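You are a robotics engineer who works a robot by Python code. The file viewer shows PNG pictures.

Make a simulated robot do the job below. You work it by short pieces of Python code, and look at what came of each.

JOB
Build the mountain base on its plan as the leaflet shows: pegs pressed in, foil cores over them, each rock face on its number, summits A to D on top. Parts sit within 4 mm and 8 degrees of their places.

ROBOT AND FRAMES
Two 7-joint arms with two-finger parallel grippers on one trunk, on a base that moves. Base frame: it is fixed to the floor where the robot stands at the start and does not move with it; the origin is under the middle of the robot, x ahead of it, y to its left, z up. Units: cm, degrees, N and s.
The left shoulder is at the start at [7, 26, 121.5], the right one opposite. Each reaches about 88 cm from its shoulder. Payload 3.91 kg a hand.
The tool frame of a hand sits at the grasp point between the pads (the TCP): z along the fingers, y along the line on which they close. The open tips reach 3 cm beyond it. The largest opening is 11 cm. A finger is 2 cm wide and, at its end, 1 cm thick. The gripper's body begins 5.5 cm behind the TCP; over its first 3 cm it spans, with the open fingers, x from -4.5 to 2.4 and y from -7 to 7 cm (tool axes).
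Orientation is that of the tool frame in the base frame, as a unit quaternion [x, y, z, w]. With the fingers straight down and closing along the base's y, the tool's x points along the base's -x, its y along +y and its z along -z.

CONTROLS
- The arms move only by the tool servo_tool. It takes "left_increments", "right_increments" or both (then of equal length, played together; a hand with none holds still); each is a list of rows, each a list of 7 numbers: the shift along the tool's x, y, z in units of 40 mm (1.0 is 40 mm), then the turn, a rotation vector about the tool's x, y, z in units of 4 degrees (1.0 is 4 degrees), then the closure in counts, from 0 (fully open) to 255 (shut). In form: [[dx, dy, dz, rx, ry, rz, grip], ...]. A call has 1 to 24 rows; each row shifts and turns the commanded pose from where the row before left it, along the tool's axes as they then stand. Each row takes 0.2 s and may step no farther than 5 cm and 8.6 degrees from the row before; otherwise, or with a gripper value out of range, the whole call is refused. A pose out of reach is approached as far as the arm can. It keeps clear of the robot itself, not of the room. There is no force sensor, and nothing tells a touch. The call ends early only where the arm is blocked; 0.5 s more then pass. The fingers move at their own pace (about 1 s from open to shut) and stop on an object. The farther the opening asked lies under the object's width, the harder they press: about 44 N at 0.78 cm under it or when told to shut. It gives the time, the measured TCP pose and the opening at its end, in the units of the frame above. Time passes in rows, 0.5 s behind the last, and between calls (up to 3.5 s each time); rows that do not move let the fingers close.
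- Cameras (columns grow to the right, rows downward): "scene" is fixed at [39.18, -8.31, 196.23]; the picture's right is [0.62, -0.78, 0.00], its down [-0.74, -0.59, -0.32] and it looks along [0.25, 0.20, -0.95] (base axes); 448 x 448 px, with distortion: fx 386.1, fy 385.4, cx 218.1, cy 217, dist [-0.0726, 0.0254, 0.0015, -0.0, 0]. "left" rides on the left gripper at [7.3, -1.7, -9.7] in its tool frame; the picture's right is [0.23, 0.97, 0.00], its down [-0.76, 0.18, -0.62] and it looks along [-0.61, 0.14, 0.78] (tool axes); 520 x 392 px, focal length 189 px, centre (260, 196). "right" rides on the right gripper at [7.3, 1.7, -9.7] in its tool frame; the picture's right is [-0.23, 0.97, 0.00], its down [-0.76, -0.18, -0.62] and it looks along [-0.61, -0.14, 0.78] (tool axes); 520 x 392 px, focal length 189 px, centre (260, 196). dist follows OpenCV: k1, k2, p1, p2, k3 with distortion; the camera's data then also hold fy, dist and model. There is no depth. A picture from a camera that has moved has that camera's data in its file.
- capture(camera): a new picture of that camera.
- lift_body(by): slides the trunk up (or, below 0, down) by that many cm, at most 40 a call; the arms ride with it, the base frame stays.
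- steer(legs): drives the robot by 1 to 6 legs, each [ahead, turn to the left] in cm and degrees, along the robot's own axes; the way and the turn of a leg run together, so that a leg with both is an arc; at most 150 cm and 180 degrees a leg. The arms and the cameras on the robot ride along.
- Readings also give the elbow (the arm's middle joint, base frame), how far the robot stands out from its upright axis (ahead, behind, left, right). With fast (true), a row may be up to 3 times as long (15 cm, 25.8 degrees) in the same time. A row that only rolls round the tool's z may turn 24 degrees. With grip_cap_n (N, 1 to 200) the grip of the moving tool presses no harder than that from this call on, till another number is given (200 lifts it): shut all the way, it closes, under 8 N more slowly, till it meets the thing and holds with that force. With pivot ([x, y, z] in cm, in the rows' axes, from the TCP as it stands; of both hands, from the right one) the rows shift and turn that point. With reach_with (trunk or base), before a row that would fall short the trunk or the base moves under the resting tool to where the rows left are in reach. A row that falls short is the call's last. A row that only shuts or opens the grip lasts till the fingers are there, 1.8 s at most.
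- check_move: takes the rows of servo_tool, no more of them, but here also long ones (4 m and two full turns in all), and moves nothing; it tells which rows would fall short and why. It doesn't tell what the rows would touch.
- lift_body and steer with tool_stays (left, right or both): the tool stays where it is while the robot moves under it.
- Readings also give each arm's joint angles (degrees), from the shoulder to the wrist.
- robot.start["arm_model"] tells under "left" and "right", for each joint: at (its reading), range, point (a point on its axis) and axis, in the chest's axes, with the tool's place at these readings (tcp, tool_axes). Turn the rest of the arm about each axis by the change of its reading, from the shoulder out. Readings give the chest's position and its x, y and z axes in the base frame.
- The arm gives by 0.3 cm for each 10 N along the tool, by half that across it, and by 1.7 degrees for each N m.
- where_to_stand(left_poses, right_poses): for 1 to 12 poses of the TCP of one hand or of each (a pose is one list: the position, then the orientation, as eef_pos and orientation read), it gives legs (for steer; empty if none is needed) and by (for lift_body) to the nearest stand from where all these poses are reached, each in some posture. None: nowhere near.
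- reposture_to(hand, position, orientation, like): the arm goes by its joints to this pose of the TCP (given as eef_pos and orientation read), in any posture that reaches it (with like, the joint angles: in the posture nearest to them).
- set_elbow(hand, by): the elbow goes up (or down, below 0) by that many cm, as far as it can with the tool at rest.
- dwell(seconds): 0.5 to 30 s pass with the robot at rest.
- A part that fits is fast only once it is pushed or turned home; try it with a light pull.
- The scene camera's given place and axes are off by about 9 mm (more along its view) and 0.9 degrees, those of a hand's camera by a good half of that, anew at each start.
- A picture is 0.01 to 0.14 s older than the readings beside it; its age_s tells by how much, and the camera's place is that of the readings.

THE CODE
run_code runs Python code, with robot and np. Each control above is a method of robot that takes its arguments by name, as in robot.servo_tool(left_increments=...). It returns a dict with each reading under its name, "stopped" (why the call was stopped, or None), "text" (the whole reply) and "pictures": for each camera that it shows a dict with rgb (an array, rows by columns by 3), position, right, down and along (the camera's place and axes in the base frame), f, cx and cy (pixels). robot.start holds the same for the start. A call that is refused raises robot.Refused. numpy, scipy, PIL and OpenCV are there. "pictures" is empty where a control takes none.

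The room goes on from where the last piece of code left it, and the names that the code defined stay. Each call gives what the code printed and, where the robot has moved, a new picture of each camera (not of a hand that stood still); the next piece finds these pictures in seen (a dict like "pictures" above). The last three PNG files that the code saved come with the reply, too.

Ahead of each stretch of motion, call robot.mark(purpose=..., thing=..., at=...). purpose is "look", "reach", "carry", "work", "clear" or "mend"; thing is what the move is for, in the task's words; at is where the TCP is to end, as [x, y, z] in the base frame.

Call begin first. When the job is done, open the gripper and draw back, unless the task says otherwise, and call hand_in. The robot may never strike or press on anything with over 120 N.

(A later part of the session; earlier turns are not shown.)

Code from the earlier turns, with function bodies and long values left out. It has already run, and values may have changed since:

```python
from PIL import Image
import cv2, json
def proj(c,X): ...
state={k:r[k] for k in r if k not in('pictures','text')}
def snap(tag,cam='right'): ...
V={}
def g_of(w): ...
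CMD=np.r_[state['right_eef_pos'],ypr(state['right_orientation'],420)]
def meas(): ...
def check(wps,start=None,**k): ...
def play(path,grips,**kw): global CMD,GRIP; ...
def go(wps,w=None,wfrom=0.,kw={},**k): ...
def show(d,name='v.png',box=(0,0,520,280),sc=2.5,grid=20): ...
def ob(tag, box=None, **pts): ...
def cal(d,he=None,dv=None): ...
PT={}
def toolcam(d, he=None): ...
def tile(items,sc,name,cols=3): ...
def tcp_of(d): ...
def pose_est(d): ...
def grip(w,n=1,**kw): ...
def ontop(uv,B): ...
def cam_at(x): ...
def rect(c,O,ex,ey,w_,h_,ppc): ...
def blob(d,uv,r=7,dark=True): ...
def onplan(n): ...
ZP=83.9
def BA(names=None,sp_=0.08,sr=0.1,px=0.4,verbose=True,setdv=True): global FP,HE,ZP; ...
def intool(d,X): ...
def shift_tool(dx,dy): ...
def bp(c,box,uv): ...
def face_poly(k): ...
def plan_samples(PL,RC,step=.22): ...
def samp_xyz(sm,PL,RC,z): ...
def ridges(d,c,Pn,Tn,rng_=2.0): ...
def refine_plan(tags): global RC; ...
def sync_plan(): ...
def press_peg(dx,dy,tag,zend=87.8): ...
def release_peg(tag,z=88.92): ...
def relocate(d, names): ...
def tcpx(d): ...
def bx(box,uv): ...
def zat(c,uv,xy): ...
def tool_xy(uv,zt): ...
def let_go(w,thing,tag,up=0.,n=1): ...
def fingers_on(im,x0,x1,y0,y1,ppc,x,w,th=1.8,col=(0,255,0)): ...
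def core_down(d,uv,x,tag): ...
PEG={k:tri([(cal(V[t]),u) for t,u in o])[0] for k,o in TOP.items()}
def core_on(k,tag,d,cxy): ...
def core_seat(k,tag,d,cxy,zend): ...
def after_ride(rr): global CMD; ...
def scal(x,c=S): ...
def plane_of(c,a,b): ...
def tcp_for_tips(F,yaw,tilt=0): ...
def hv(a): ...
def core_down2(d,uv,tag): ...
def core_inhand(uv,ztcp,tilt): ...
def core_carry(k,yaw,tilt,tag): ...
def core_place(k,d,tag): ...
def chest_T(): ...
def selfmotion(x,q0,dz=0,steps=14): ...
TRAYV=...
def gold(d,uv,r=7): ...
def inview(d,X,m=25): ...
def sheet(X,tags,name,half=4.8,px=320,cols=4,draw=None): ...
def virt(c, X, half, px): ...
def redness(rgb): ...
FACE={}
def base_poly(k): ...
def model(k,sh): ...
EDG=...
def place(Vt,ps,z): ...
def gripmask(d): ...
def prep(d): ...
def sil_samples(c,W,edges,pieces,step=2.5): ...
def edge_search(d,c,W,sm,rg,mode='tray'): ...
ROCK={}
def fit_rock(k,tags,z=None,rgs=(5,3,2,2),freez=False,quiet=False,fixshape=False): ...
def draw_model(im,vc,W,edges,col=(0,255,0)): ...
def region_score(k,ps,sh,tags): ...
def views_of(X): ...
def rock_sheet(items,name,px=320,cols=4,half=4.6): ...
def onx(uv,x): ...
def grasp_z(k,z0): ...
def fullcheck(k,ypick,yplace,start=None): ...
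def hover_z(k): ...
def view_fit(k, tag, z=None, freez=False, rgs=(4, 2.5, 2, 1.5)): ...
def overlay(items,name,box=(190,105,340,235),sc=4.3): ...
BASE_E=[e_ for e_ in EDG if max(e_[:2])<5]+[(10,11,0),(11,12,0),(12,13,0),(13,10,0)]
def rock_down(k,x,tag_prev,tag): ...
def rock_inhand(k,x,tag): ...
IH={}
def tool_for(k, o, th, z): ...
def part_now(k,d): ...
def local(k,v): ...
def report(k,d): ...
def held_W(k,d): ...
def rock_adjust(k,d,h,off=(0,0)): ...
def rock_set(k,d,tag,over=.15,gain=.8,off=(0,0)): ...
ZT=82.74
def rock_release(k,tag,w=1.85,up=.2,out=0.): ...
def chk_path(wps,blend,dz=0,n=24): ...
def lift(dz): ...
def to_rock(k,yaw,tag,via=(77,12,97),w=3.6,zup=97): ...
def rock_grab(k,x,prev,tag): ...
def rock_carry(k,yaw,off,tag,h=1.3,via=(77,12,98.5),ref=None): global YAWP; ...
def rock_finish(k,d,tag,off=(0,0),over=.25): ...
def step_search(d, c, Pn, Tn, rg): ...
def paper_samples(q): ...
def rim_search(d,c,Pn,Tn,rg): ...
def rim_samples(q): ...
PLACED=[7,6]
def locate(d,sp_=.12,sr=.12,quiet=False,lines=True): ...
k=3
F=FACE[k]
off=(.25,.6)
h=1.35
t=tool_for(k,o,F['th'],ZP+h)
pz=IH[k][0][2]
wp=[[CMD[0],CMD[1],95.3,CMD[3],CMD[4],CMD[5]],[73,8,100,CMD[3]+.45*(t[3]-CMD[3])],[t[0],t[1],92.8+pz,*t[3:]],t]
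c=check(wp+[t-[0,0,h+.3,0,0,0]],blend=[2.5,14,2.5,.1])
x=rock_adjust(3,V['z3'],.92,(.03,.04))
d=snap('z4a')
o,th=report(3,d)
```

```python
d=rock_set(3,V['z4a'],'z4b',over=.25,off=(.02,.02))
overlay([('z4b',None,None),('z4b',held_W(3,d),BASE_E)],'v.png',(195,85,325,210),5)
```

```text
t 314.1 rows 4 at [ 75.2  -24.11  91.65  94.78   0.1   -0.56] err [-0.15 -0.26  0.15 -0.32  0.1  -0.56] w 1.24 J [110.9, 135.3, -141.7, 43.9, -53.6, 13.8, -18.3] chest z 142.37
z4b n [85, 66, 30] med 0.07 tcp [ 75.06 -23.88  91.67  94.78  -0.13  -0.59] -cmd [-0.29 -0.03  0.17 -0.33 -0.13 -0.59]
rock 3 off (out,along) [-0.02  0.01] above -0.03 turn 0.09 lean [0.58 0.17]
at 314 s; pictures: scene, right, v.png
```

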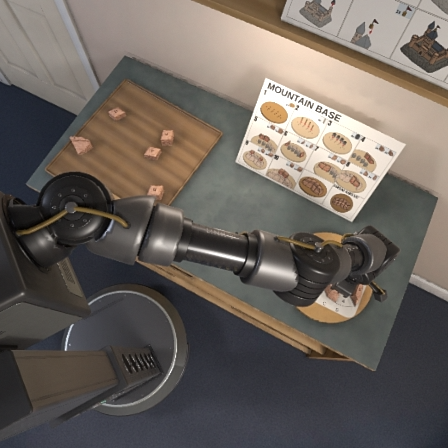

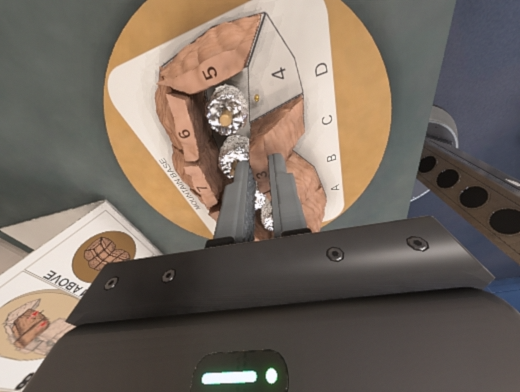

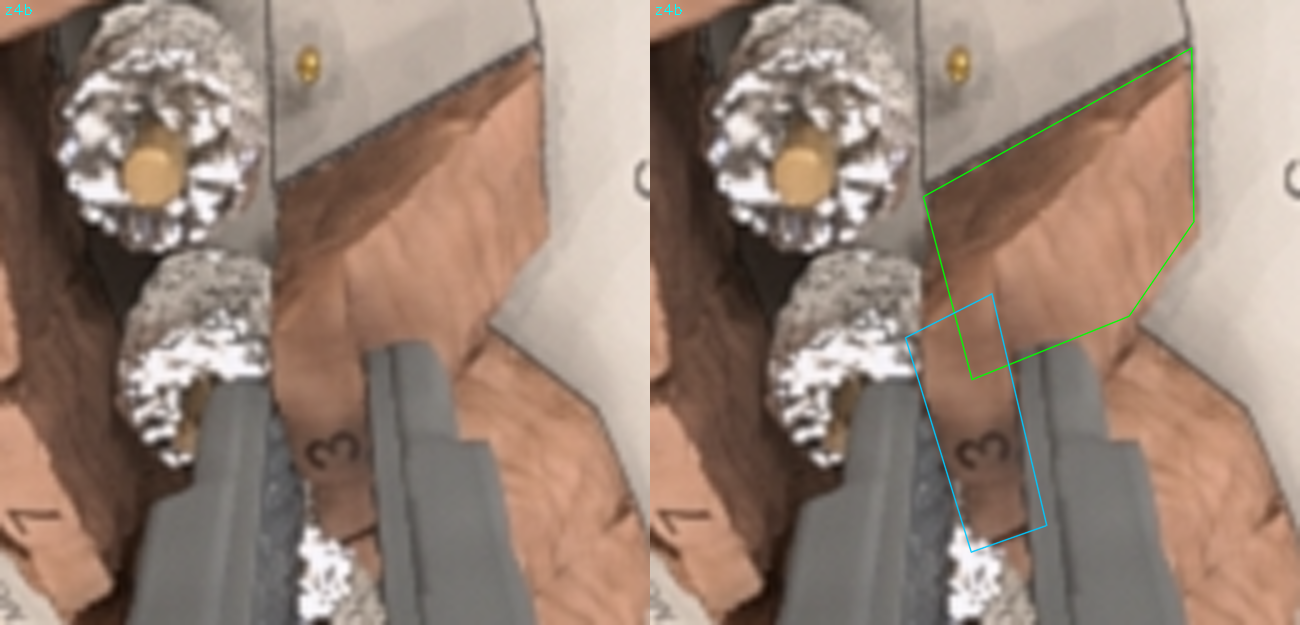

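```python
PLACED.append(3); rock_release(3,'z5',w=1.8,up=.2,out=.0)
k=4;p=ROCK[k]['ps'];yp=p[2]-90;DZ=11.5
wp=[[CMD[0],CMD[1],98,CMD[3]],[77,12,104,(CMD[3]+yp)/2],[p[0],p[1],hover_z(k)+DZ+.5,yp]]
print(wp,check(wp,blend=[3,14]))
print(FACE[4],ROCK[4]['sh'],PEG)
show(V['z5'],'v.png',(150,0,380,230),4,10)
```

```text
t 315.3 rows 2 at [ 75.36 -24.05  91.7   94.94   0.09  -0.24] err [ 0.01 -0.2   0.   -0.16  0.09 -0.24] w 1.8 J [111.0, 135.9, -138.9, 43.9, -55.3, 12.0, -20.0] chest z 141.86
z5 n [80, 64, 28] med 0.07 tcp [ 75.15 -23.91  91.67  94.86  -0.07  -0.42] -cmd [-0.19 -0.06 -0.03 -0.25 -0.07 -0.42]
[[np.float64(75.34647153029431), np.float64(-23.846878468274664), 98, np.float64(95.1036392001123)], [77, 12, 104, np.float64(110.03748883705774)], [np.float64(62.70386795851251), np.float64(68.344814505199), 103.35, np.float64(124.97133847400318)]] every row is in reach
{'o': array([ 74.80754936, -27.81217763]), 'th': np.float64(171.40490362436816), 'poly': array([[-0.655     , -2.11430207],
       [ 3.79025979,  0.29014262],
       [ 2.8089101 ,  2.59668627],
       [ 0.59654261,  5.04099876],
       [-0.655     ,  2.11430207]])} [4.592379   4.67419717 1.32290525 1.09932453 0.22426625] {'A': array([ 74.62144112, -15.8604098 ,  88.39715015]), 'B': array([ 76.31772823, -19.69968633,  88.40462811]), 'C': array([ 77.30658137, -23.50141011,  88.39185707]), 'D': array([ 77.12801957, -27.47672378,  88.42932743])}
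at 315 s; pictures: scene, right, v.png
```

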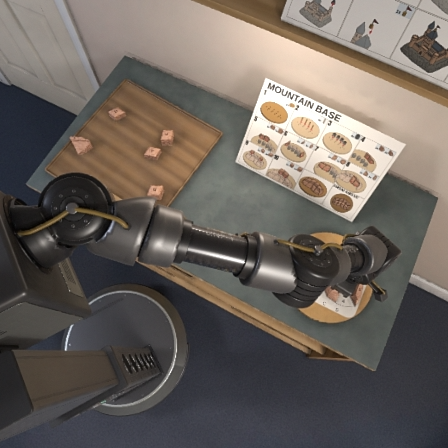

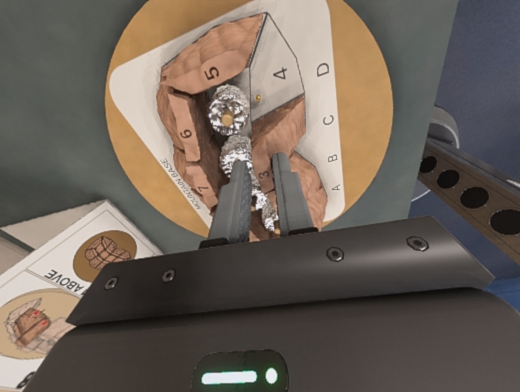

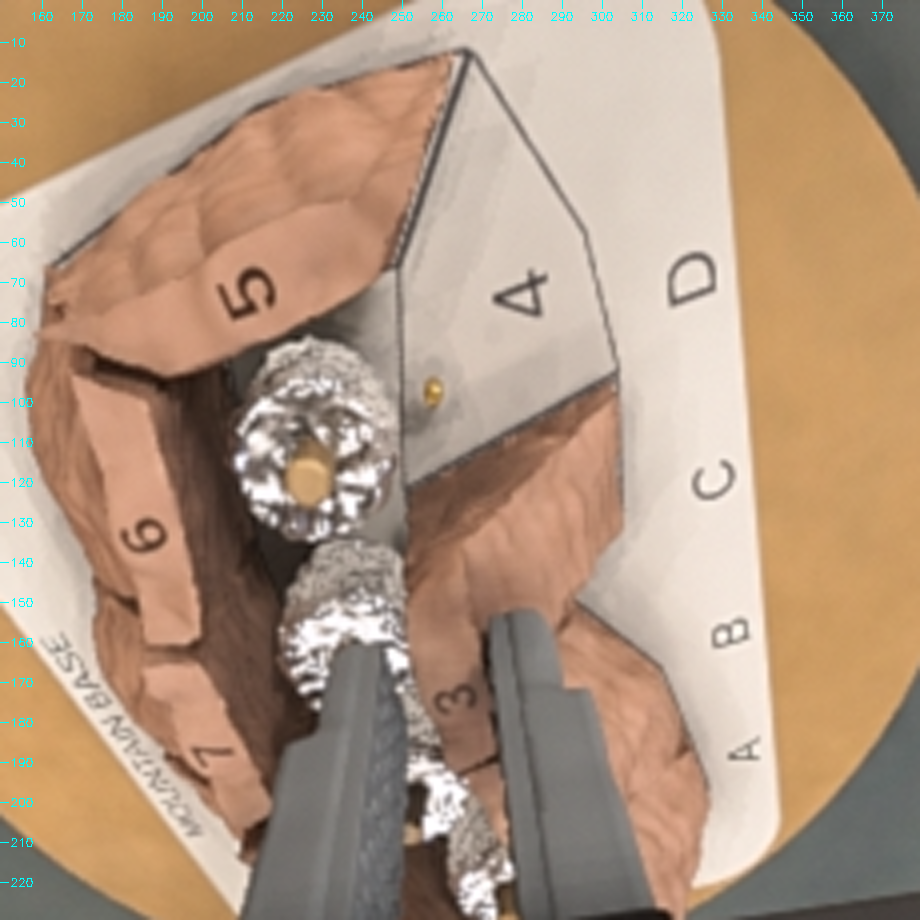

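```python
k=4
robot.mark(purpose='reach',thing='rock face 4',at=[float(p[0]),float(p[1]),grasp_z(k,ZT)])
go(wp,w=3.6,wfrom=.3,blend=[3,14])
d=snap('A0');x=view_fit(4,'A0');print(state['chest position'])
overlay([('A0',None,None),('A0',place(model(4,ROCK[4]['sh']),x[:3],x[3]),EDG)],'v.png',(210,40,320,140),5)
```

```text
t 322.1 rows 25 at [ 62.98  68.47 103.5  124.72  -0.06  -0.36] err [ 0.28  0.13  0.15 -0.25 -0.06 -0.36] w 3.6 J [87.1, 24.5, -113.4, 73.4, -65.8, 4.6, 82.3] chest z 142.53
view fit A0 [ 62.78  68.44 214.98  82.74] sd [0.04 0.03 0.67 0.03] n 134 vs before [0.08 0.09 0.01 0.  ]
[16.0, 24.35, 142.53]
at 322 s; pictures: scene, right, v.png
```

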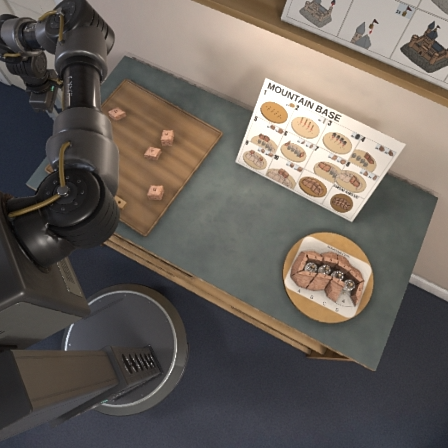

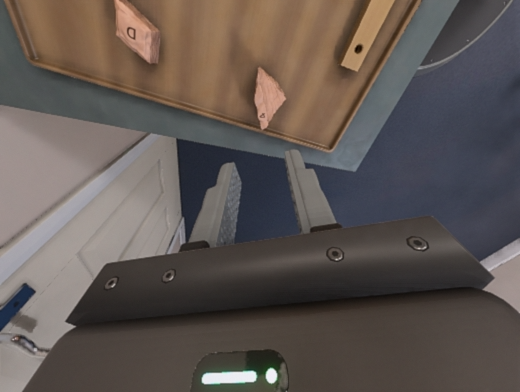

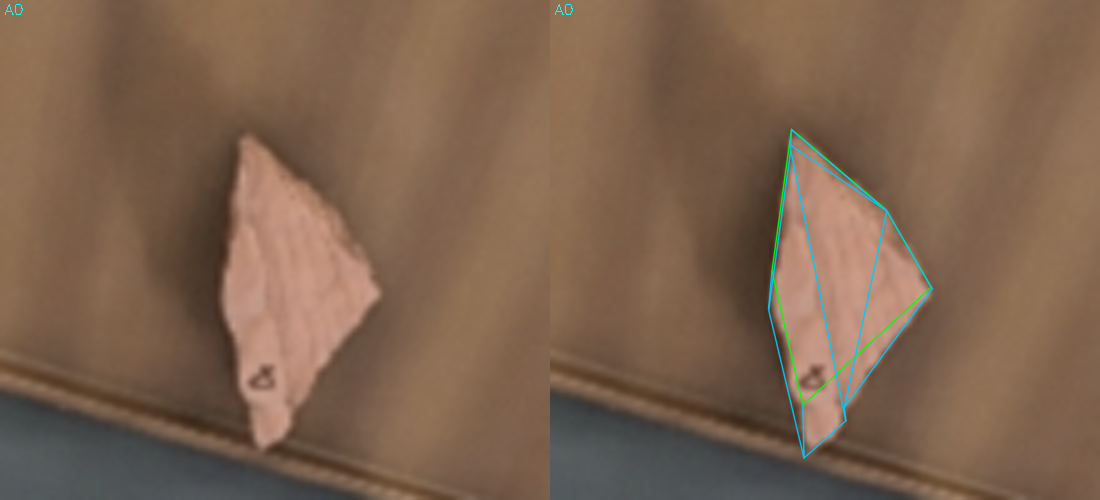

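```python
lift(hover_z(4)-CMD[2]-.1)
d=snap('A1');x=view_fit(4,'A1')
overlay([('A1',None,None),('A1',place(model(4,ROCK[4]['sh']),x[:3],x[3]),EDG)],'v.png',(190,85,340,215))
```

```text
None [16.05, 24.3, 130.45] [87.8, 24.4, -114.8, 73.8, -64.9, 5.4, 82.9] [ 0.36  0.14  0.16 -0.25 -0.06 -0.36]
view fit A1 [ 62.73  68.36 214.71  82.75] sd [0.03 0.02 0.49 0.03] n 163 vs before [ 0.03  0.02 -0.27  0.01]
at 324 s; pictures: scene, right, left, v.png
```

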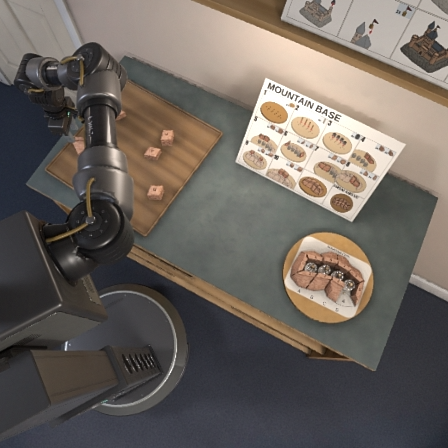

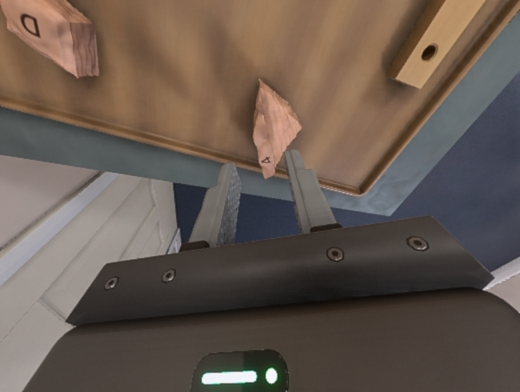

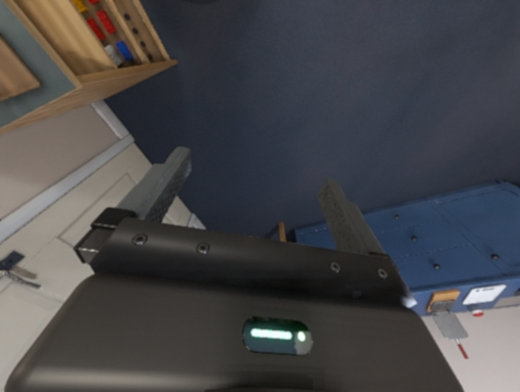

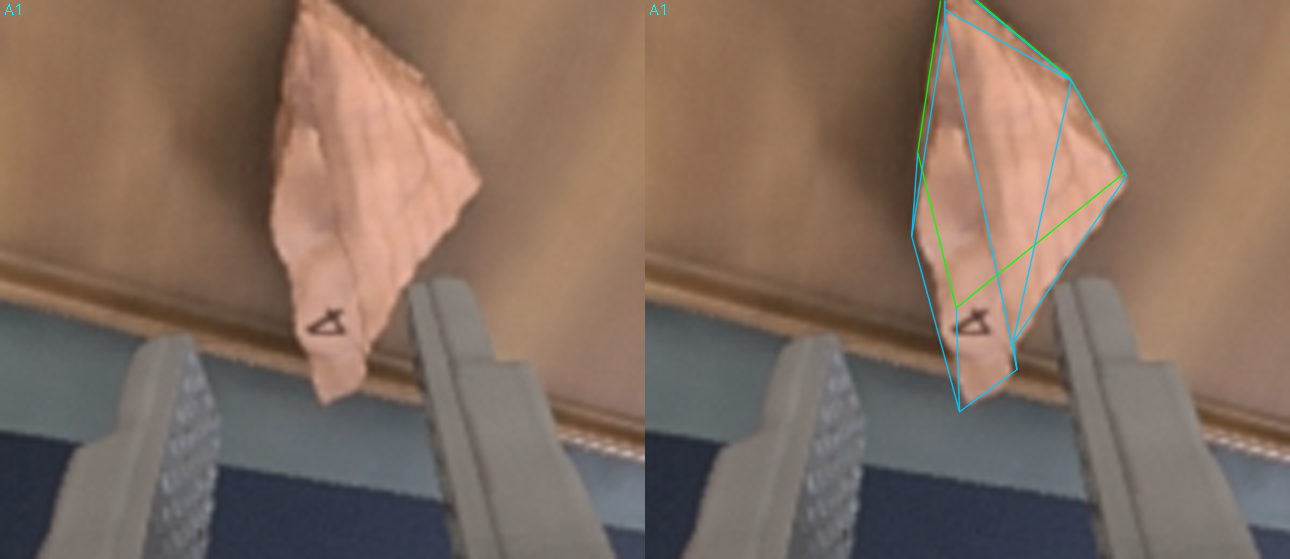

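```python
rock_grab(4,x,'A1','A2')
```

```text
move [-0.31 -0.16 -2.11  0.07  0.1   0.22]
t 325.2 rows 4 at [ 62.78  68.4   89.24 124.72   0.41   0.04] err [ 0.39  0.22  0.1  -0.33  0.31 -0.17] w 3.6 J [85.4, 24.2, -114.9, 73.0, -62.7, 3.5, 82.5] chest z 130.44
tcp [ 62.8   68.52  89.25 124.57   0.32   0.11] want [ 62.73  68.36  89.48 124.71   0.     0.  ]
view fit A2a [ 62.8   68.42 214.64  82.8 ] sd [0.03 0.02 0.5  0.1 ] n 152 vs before [ 0.07  0.06 -0.07  0.06]
pin in tool [0.12 0.08 6.45] outward in tool [ 0.001  1.    -0.002]
t 327.3 rows 1 at [ 62.75  68.44  89.2  124.72   0.31   0.1 ] err [ 0.36  0.26  0.06 -0.33  0.21 -0.12] w 1.23 J [85.4, 24.0, -114.9, 72.7, -62.8, 3.6, 82.4] chest z 130.44
view fit A2b [ 62.9   68.46 214.5   82.81] sd [0.03 0.02 0.52 0.03] n 168 vs before [ 0.1   0.04 -0.13  0.  ]
pin in tool [ 0.19 -0.03  6.41] outward in tool [-0.001  1.    -0.001]
in hand [ 0.14 -0.02  6.46] 90.02
at 327 s; pictures: scene, right, v.png
```

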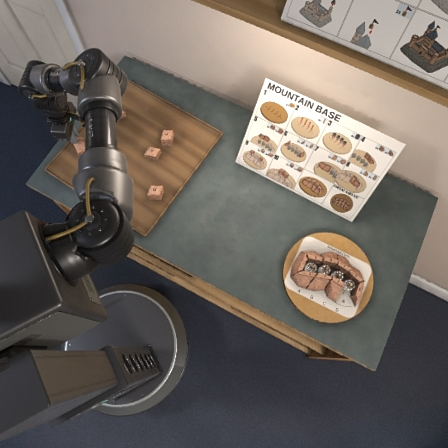

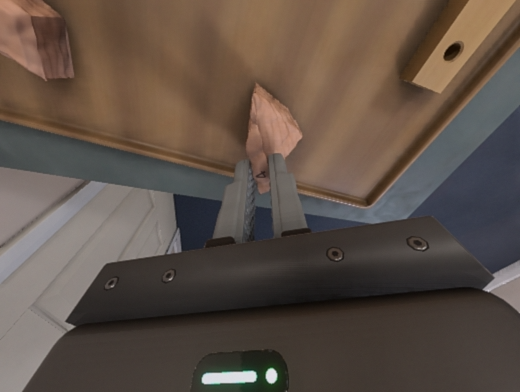

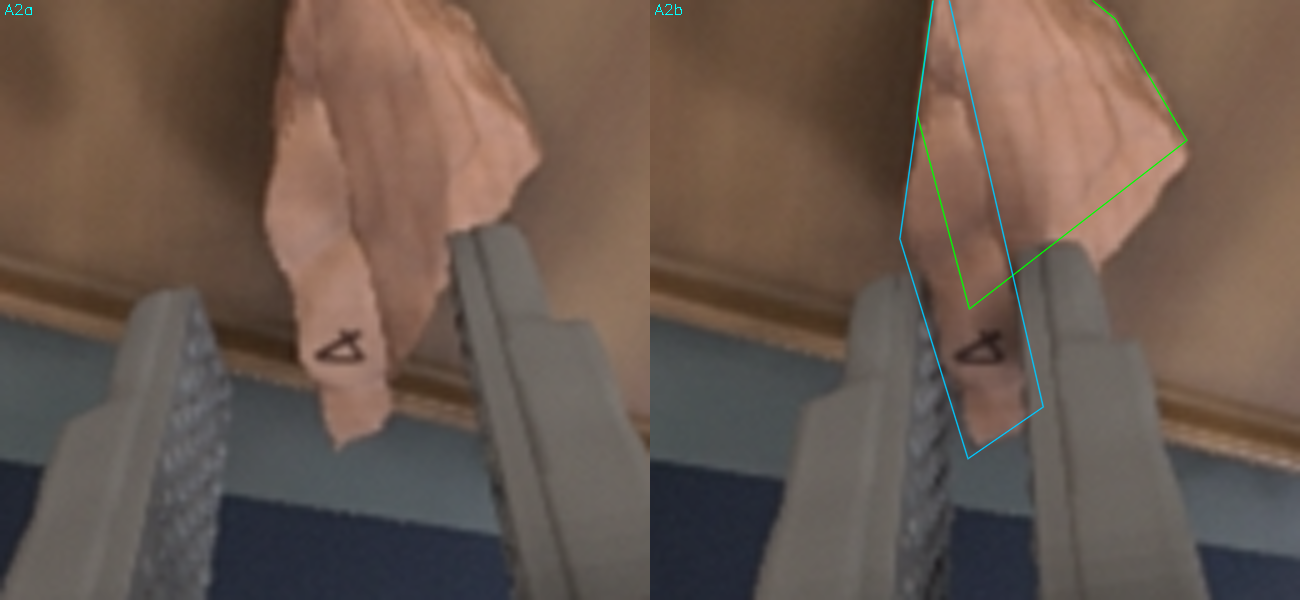

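```python
F3,F4=FACE[3],FACE[4];print(F3,ROCK[3]['sh'])
def w_of(k,q): F=FACE[k];q=np.atleast_2d(q);return F['o']+q[:,:1]*hv(F['th'])[:2]+q[:,1:2]*hv(F['th']+90)[:2]
a,b=w_of(3,F3['poly'][[4,3]]);u=(b-a)/np.linalg.norm(b-a);nrm=np.array([-u[1],u[0]])
if nrm@(F3['o']-a)<0: nrm=-nrm
a=a+.1*nrm
# rectified picture of the side-wall plane
ims=[]
for tag in('z5','z4b'):
    d=V[tag];c=cal(d);s,z=np.meshgrid(np.arange(-1,6,.0125),np.arange(6.5,-.5,-.0125))
    X=np.c_[a+s.reshape(-1,1)*u,ZP+z.ravel()];uv=proj(c,X).astype(np.float32)
    im=cv2.remap(np.ascontiguousarray(d['rgb']),uv[:,0].reshape(s.shape),uv[:,1].reshape(s.shape),cv2.INTER_CUBIC)
    for i in range(0,7):
        cv2.line(im,(0,int((6.5-i)*80)),(559,int((6.5-i)*80)),(0,255,255),1);cv2.putText(im,str(i),(2,int((6.5-i)*80)-2),0,.5,(0,255,255),1)
        cv2.line(im,(int((i+1)*80),0),(int((i+1)*80),559),(0,255,255),1)
    ims.append(im)
Image.fromarray(np.hstack(ims)).save('v.png')
for q in([.62,-1.14],[1.62,-1.14],[1.95,-1.14]):
    w=w_of(4,q)[0];print(q,'along joint',((w-a)@u).round(2),'into face 3',((w-a)@nrm).round(2))
```

```text
{'o': array([ 74.94745393, -23.8910888 ]), 'th': np.float64(-175.07144140242292), 'poly': array([[-0.655     , -1.99206116],
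       [ 2.66460185, -1.34733721],
       [ 4.03798619,  0.31848914],
       [ 4.22927979,  3.29032916],
       [-0.655     ,  1.99206116]])} [5.62327439 5.63313933 1.25806159 1.20012346 0.43035094]
[0.62, -1.14] along joint 1.58 into face 3 -0.35
[1.62, -1.14] along joint 2.46 into face 3 0.13
[1.95, -1.14] along joint 2.75 into face 3 0.28
at 327 s; pictures: v.png
```

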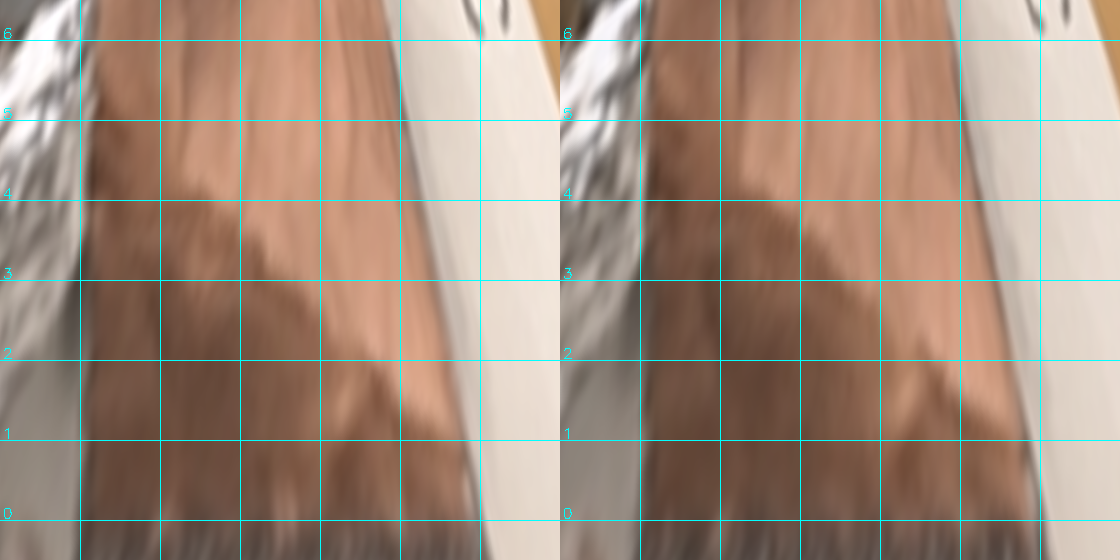

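```python
d=rock_carry(4,81.4,(.75,1.05),'A3',ref='A2b',h=1.4)
overlay([('A2b',None,None),('A3',held_W(4,d),BASE_E)],'v.png',(195,65,335,205),4.6)
```

```text
every row is in reach
t 334.6 rows 28 at [ 73.43 -28.75  91.93  80.92   0.16  -0.01] err [-0.48 -0.16  0.07 -0.51  0.16 -0.01] w 1.25 J [90.1, 139.3, -127.6, 55.0, -57.8, 20.7, -2.7] chest z 130.6
A3 n [83, 47, 13] med 0.06 tcp [ 73.34 -28.49  91.86  80.86   0.29  -0.13] -cmd [-0.57  0.1   0.   -0.57  0.29 -0.13]
rock 4 off (out,along) [1.34 1.  ] above 1.4 turn -0.57 lean [ 0.09 -0.3 ]
at 335 s; pictures: scene, right, v.png
```

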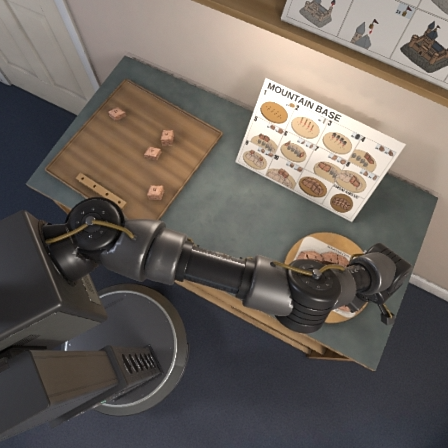

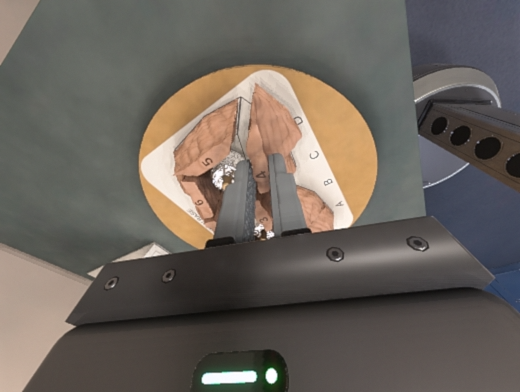

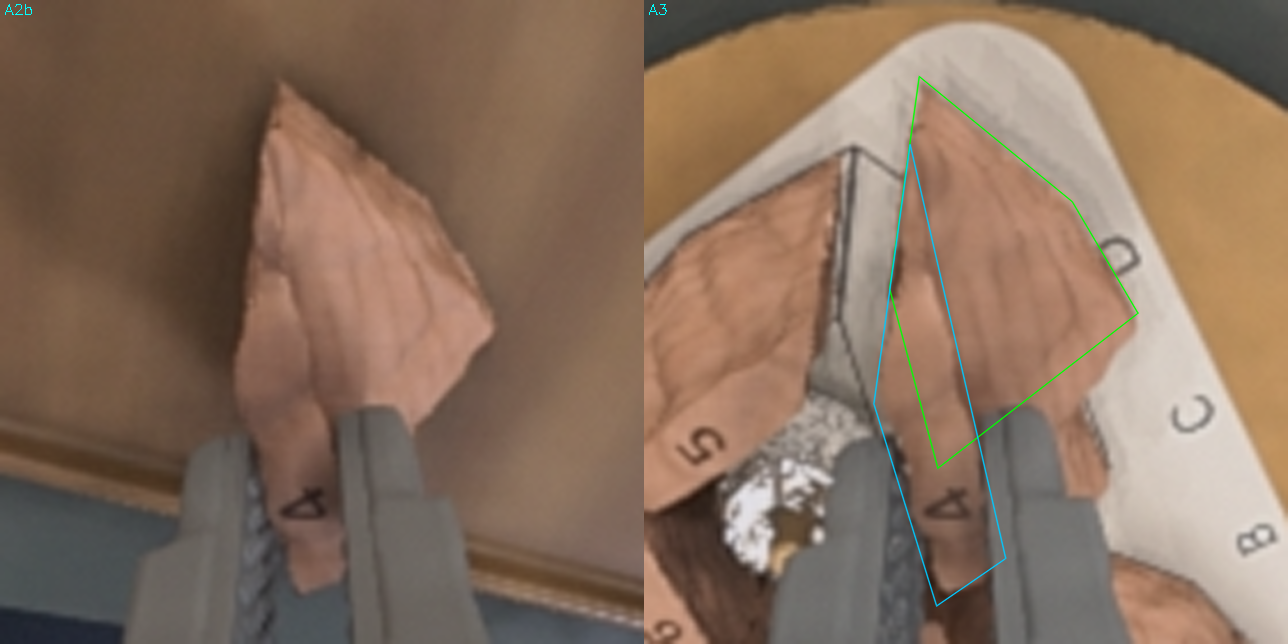

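```python
x=rock_adjust(4,V['A3'],1.0,(.07,.10))
play(np.array([CMD+(x-CMD)*f_ for f_ in(.35,.75,1.)]),[255]*3)
d=snap('A4a');locate(d);o,th=report(4,d)
overlay([('A4a',None,None),('A4a',held_W(4,d),BASE_E)],'v.png',(195,65,335,205),4.6)
```

```text
t 336.2 rows 3 at [ 75.04 -27.86  91.47  81.56   0.15  -0.17] err [-0.26  0.03  0.01 -0.43  0.15 -0.17] w 1.25 J [91.0, 137.0, -128.3, 53.3, -58.0, 21.0, -2.3] chest z 130.6
A4a n [83, 53, 11] med 0.07 tcp [ 74.91 -27.7   91.49  81.36   0.26  -0.18] -cmd [-0.39  0.19  0.04 -0.63  0.26 -0.18]
rock 4 off (out,along) [-0.09 -0.01] above 1.03 turn -0.06 lean [ 0.14 -0.28]
at 336 s; pictures: scene, right, v.png
```

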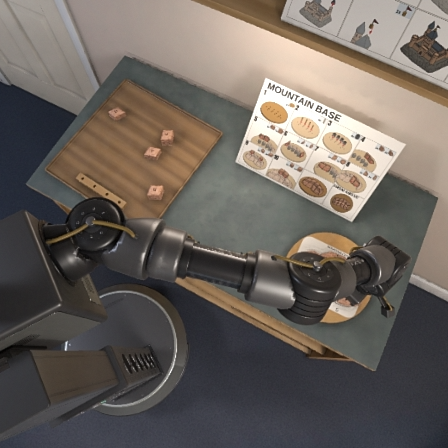

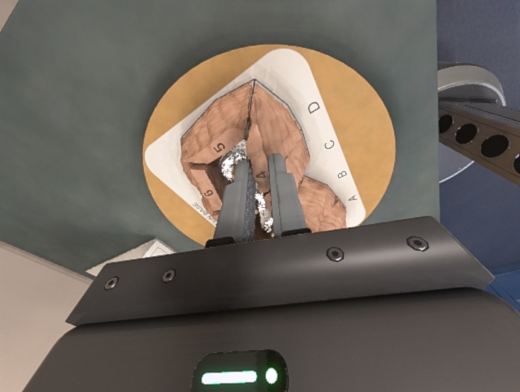

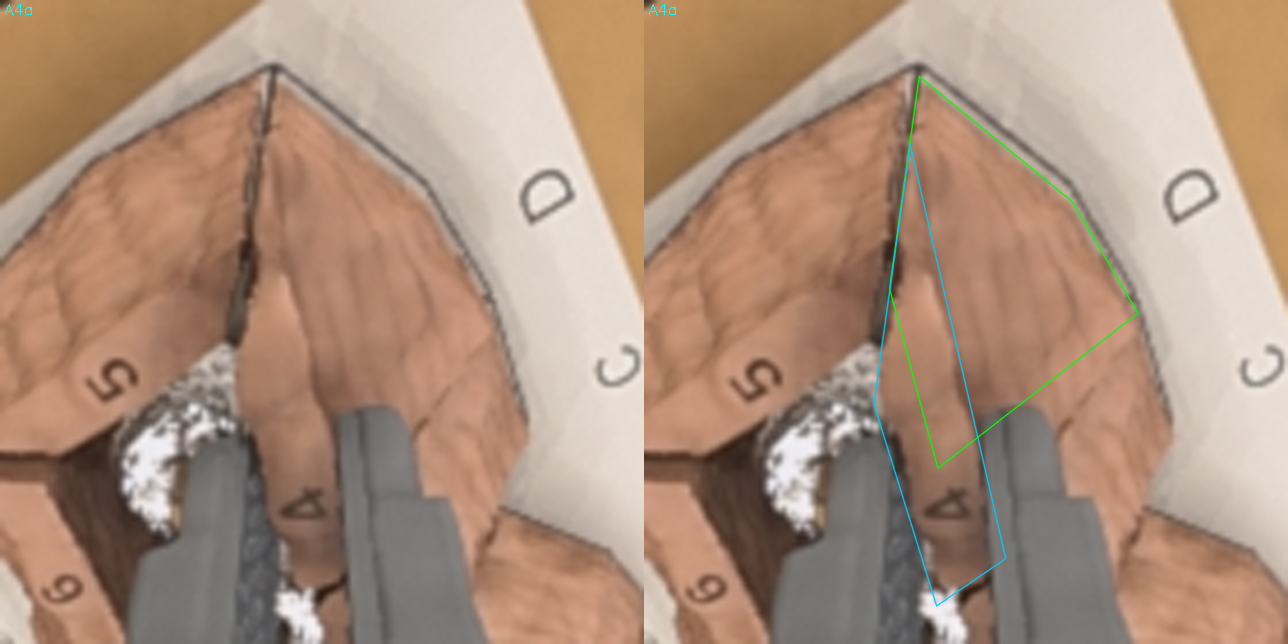

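```python
d=rock_set(4,V['A4a'],'A4b',over=.22,gain=1.,off=(.07,.04))
overlay([('A4b',None,None),('A4b',held_W(4,d),BASE_E)],'v.png',(195,65,335,205),4.6)
```

```text
t 337.4 rows 4 at [ 74.91 -27.76  90.59  81.4    0.19   0.31] err [-0.23  0.15  0.39 -0.59  0.19  0.31] w 1.25 J [92.8, 136.9, -129.8, 52.0, -57.1, 20.7, -2.8] chest z 130.54
A4b n [84, 49, 0] med 0.06 tcp [ 74.76 -27.7   90.5   81.31   0.11   0.15] -cmd [-0.38  0.21  0.3  -0.68  0.11  0.15]
rock 4 off (out,along) [0.03 0.03] above 0.04 turn -0.11 lean [-0.16 -0.09]
at 337 s; pictures: scene, right, v.png
```

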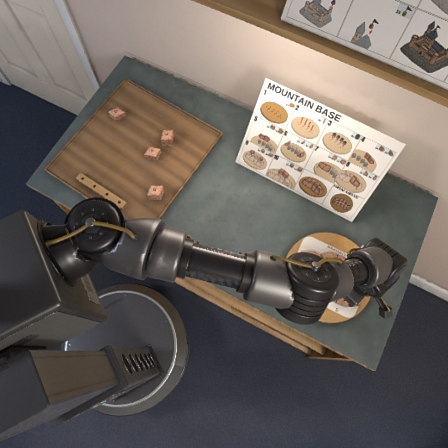

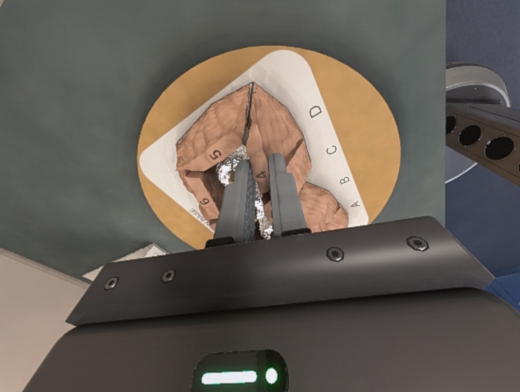

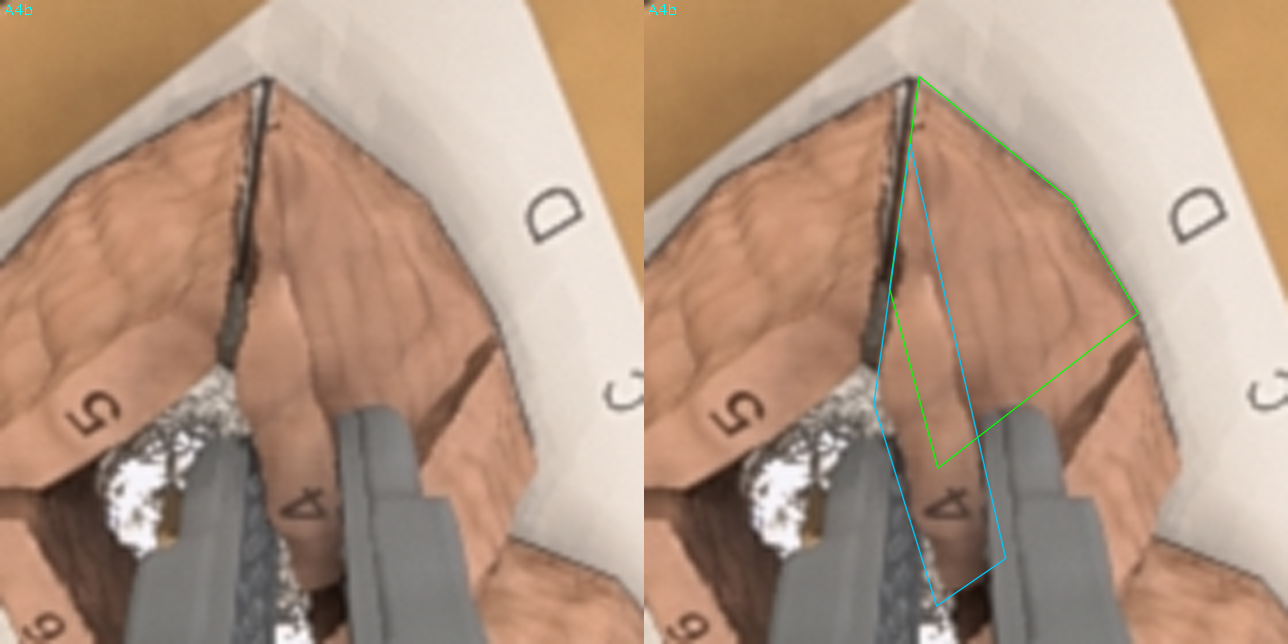

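```python
PLACED.append(4); d=rock_release(4,'A5',w=1.6,up=.28,out=.06)
overlay([('A4b',None,None),('A5',None,None)],'v.png',(195,65,335,205),4.6)
```

```text
t 338.4 rows 2 at [ 74.73 -27.85  90.4   81.4   -0.    -0.  ] err [-0.35  0.05 -0.08 -0.59 -0.   -0.  ] w 1.78 J [92.5, 137.1, -129.6, 52.9, -57.3, 20.0, -2.3] chest z 130.6
A5 n [82, 48] med 0.07 tcp [ 74.67 -27.65  90.42  81.26  -0.07  -0.22] -cmd [-0.41  0.25 -0.06 -0.73 -0.07 -0.22]
at 338 s; pictures: scene, right, v.png
```

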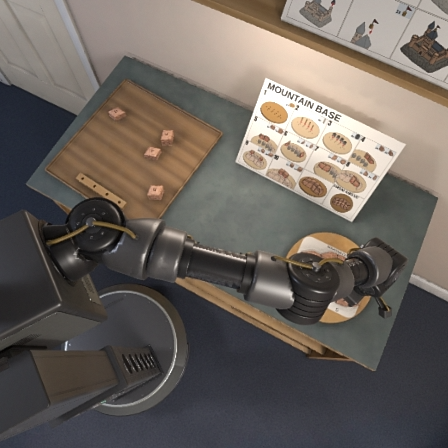

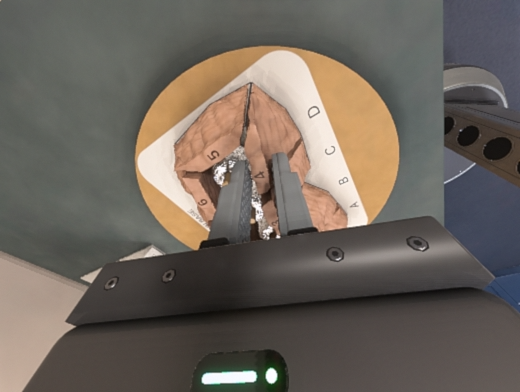

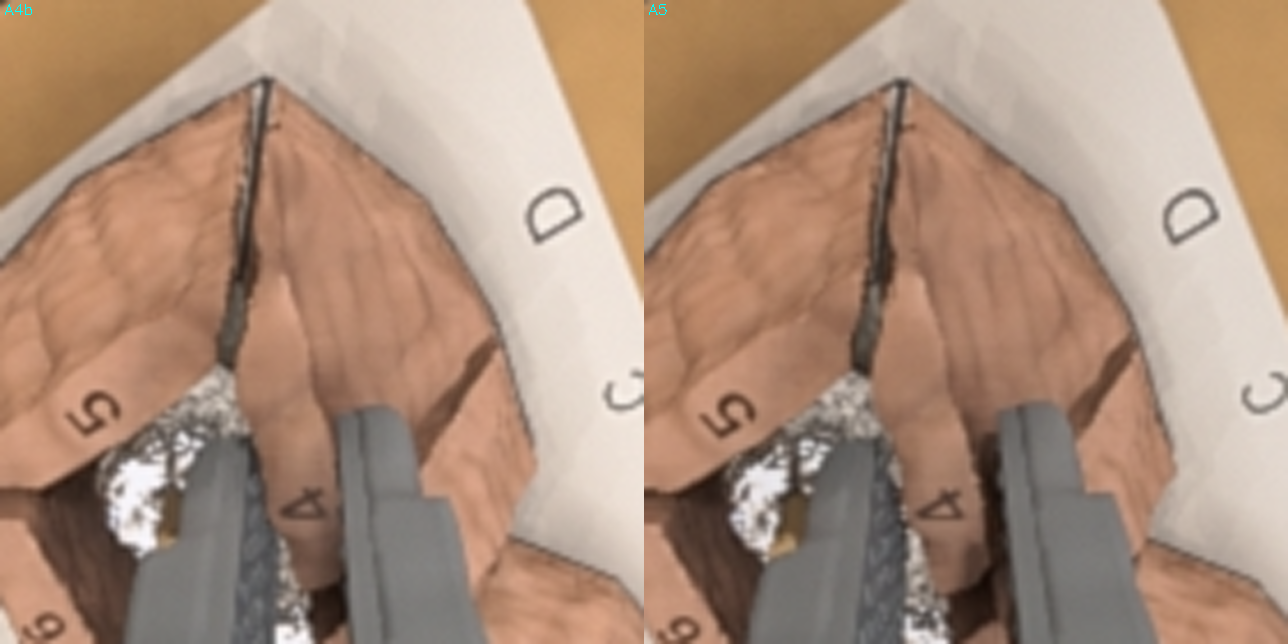

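```python
ALLT=TRAYV+['q1','q2','q3','q4','r1','r2a','s1','s2a','t1','t2a','u1','u2a','w1','w2a','x1','x2a','y1','y2a','z1','z2a','A0','A1','A2a']
def good_views(X,maxd=32):
    out=[]
    for t in ALLT:
        d=V[t];c=cal(d);uv=proj(c,np.atleast_2d(X))[0];v=np.array(X)-c['position'];D=np.linalg.norm(v)
        if v@c['along']<3 or D>maxd or not(25<uv[0]<495 and 18<uv[1]<280): continue
        prep(d)
        if d['gm'][int(uv[1]),int(uv[0])]: continue
        out.append((t,round(D,1),round(np.degrees(np.arctan2(-v[1],-v[0]))),round(np.degrees(np.arcsin(-v[2]/D)))))
    return out
GV={}
for s in 'ABCD':
    X=np.array(PT[s]);X=np.r_[X[:2],(X[2]+ZT)/2];GV[s]=good_views(X);print(s,PT[s],GV[s])
for s,nm in(('A','v.png'),('D','v2.png')):
    X=np.array(PT[s]);X=np.r_[X[:2],(X[2]+ZT)/2]
    tags=[g[0] for g in sorted(GV[s],key=lambda g:g[1])[:12]];sheet(X,tags,nm,half=4.2)
```

```text
A [75.27771372 46.00393071 85.74806146] [('k1', np.float64(26.2), -97, 62), ('k2', np.float64(15.3), -133, 76), ('k3a', np.float64(12.8), -134, 74), ('q2', np.float64(18.9), -158, 69), ('q3', np.float64(16.7), -156, 66), ('q4', np.float64(16.7), -156, 66), ('u1', np.float64(18.7), 109, 63), ('x1', np.float64(20.6), -123, 53), ('x2a', np.float64(19.2), -123, 50), ('y1', np.float64(24.3), 75, 46), ('y2a', np.float64(22.6), 74, 43), ('z1', np.float64(31.7), -156, 34), ('z2a', np.float64(31.1), -156, 30)]
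B [65.11192566 35.71887188 87.08707712] [('i1', np.float64(19.5), 71, 71), ('i3', np.float64(17.0), 71, 69), ('i4', np.float64(16.6), 81, 58), ('i5', np.float64(14.4), 80, 54), ('k1', np.float64(24.2), -12, 68), ('q1', np.float64(24.0), 26, 72), ('u1', np.float64(25.5), 68, 39), ('u2a', np.float64(24.1), 68, 35), ('x1', np.float64(16.2), -1, 77), ('x2a', np.float64(14.3), -2, 76)]
C [82.55399838 45.89835629 86.70670276] [('k2', np.float64(17.5), -166, 55), ('k3a', np.float64(15.5), -166, 50), ('m1', np.float64(20.7), -57, 78), ('q1', np.float64(26.3), -147, 61), ('q4', np.float64(20.2), -169, 47), ('r1', np.float64(19.8), 121, 56), ('s1', np.float64(18.3), 0, 75), ('s2a', np.float64(16.4), 4, 74), ('t1', np.float64(22.9), 12, 46), ('t2a', np.float64(21.3), 12, 42), ('x1', np.float64(23.5), -144, 43), ('x2a', np.float64(22.4), -144, 39), ('y1', np.float64(23.8), 100, 46)]
D [79.20365714 66.11489027 85.36702707] [('m2', np.float64(24.0), -65, 36), ('m3a', np.float64(22.3), -65, 30), ('o1', np.float64(18.6), -56, 49), ('o2a', np.float64(16.7), -56, 42), ('r1', np.float64(20.3), -103, 57), ('r2a', np.float64(18.6), -102, 54), ('t1', np.float64(30.7), -42, 34), ('t2a', np.float64(29.3), -42, 31), ('y1', np.float64(18.2), -83, 78), ('y2a', np.float64(16.0), -81, 75), ('A1', np.float64(22.1), -162, 51)]
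at 338 s; pictures: v.png, v2.png
```

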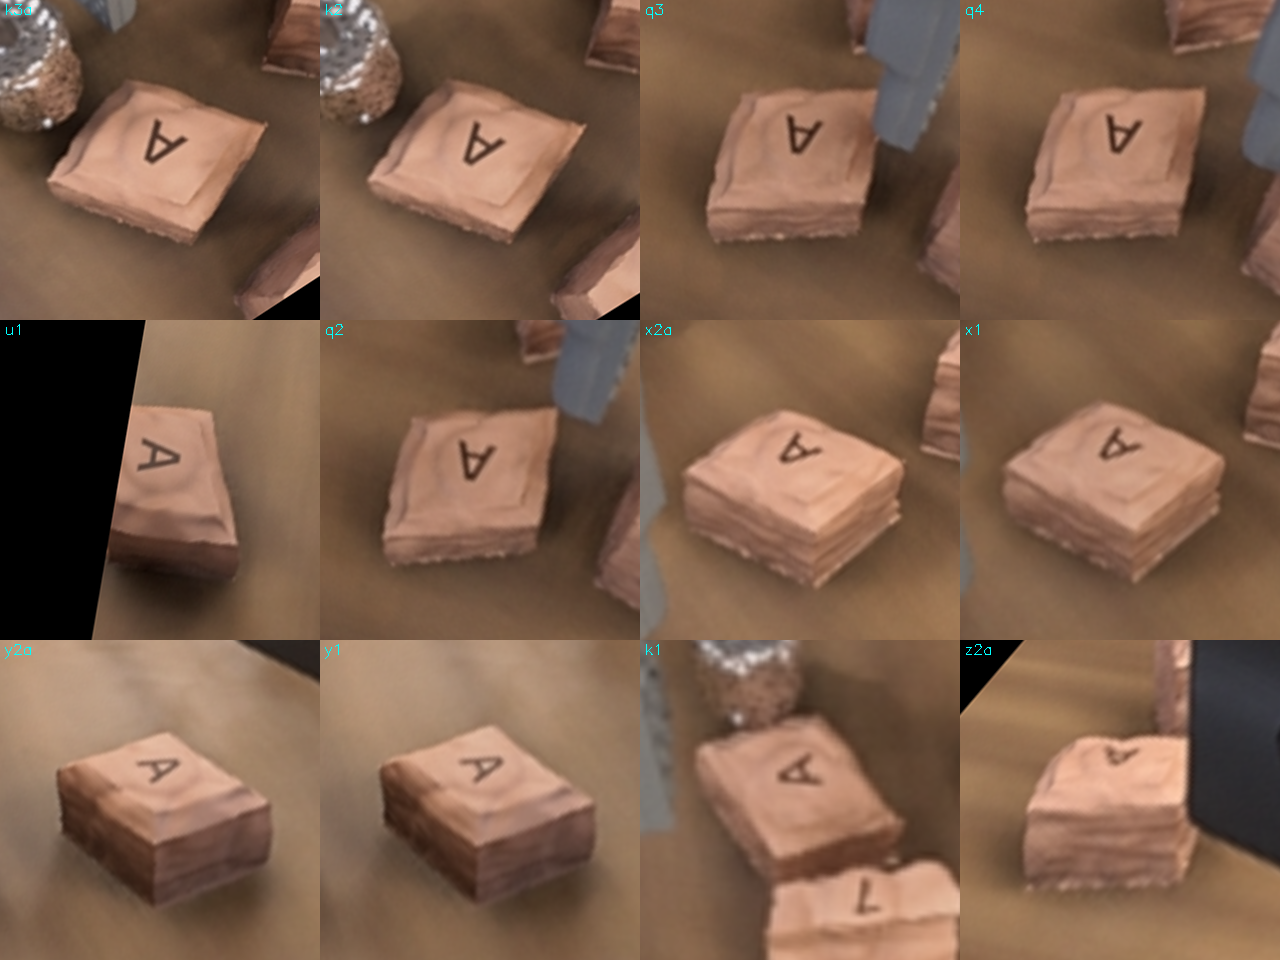

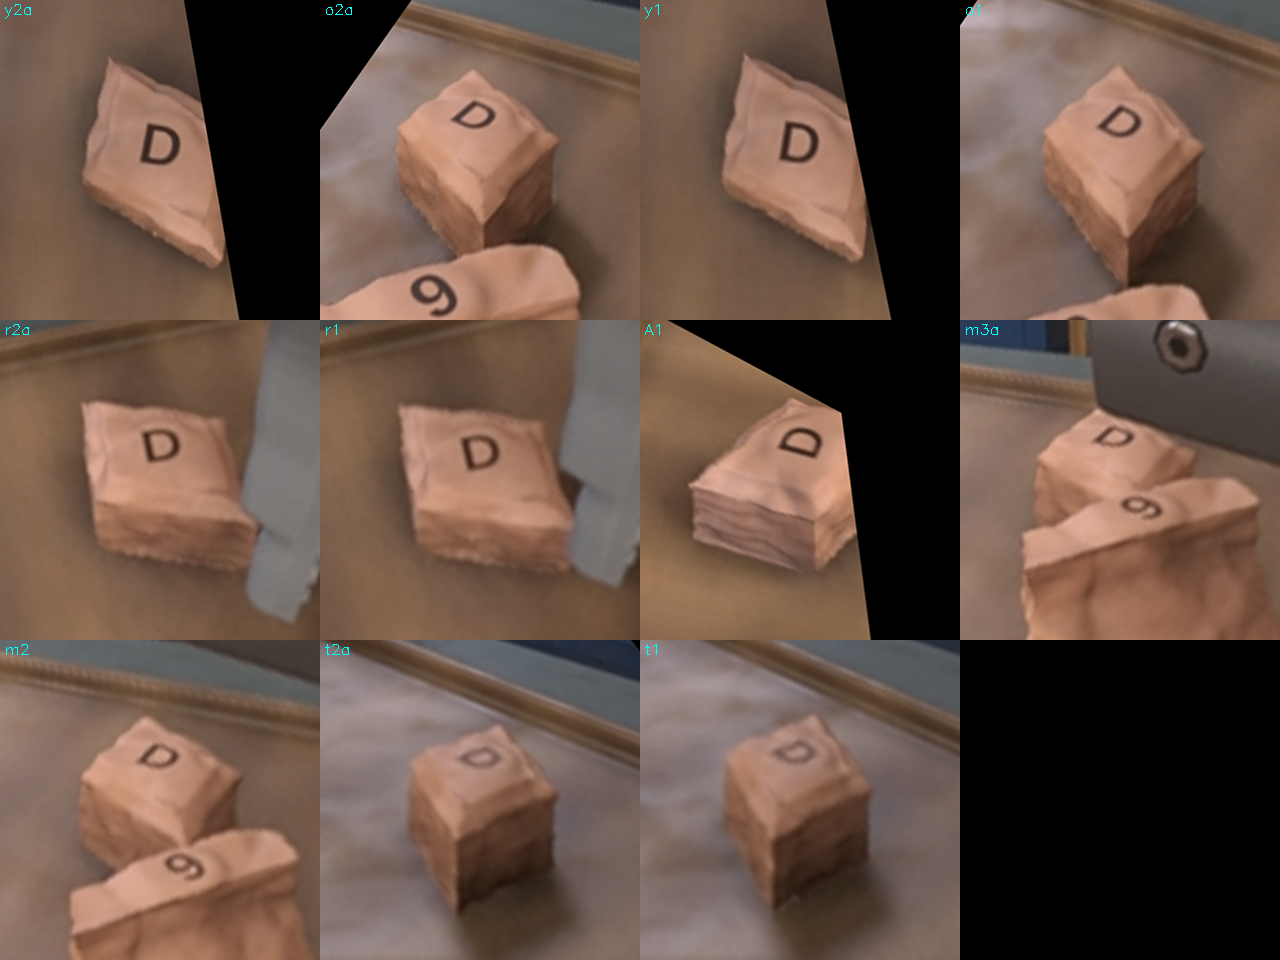

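```python
for s,nm in(('B','v.png'),('C','v2.png')):
    X=np.array(PT[s]);X=np.r_[X[:2],(X[2]+ZT)/2]
    tags=[g[0] for g in sorted(GV[s],key=lambda g:g[1])[:12]];sheet(X,tags,nm,half=4.5)
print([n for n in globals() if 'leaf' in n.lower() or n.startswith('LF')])
import os;print(sorted(os.listdir('.')))
```

```text
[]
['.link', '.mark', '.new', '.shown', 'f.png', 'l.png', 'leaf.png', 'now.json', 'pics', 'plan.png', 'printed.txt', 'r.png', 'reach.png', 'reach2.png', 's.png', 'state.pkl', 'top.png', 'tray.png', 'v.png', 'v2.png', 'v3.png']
at 338 s; pictures: v.png, v2.png
```

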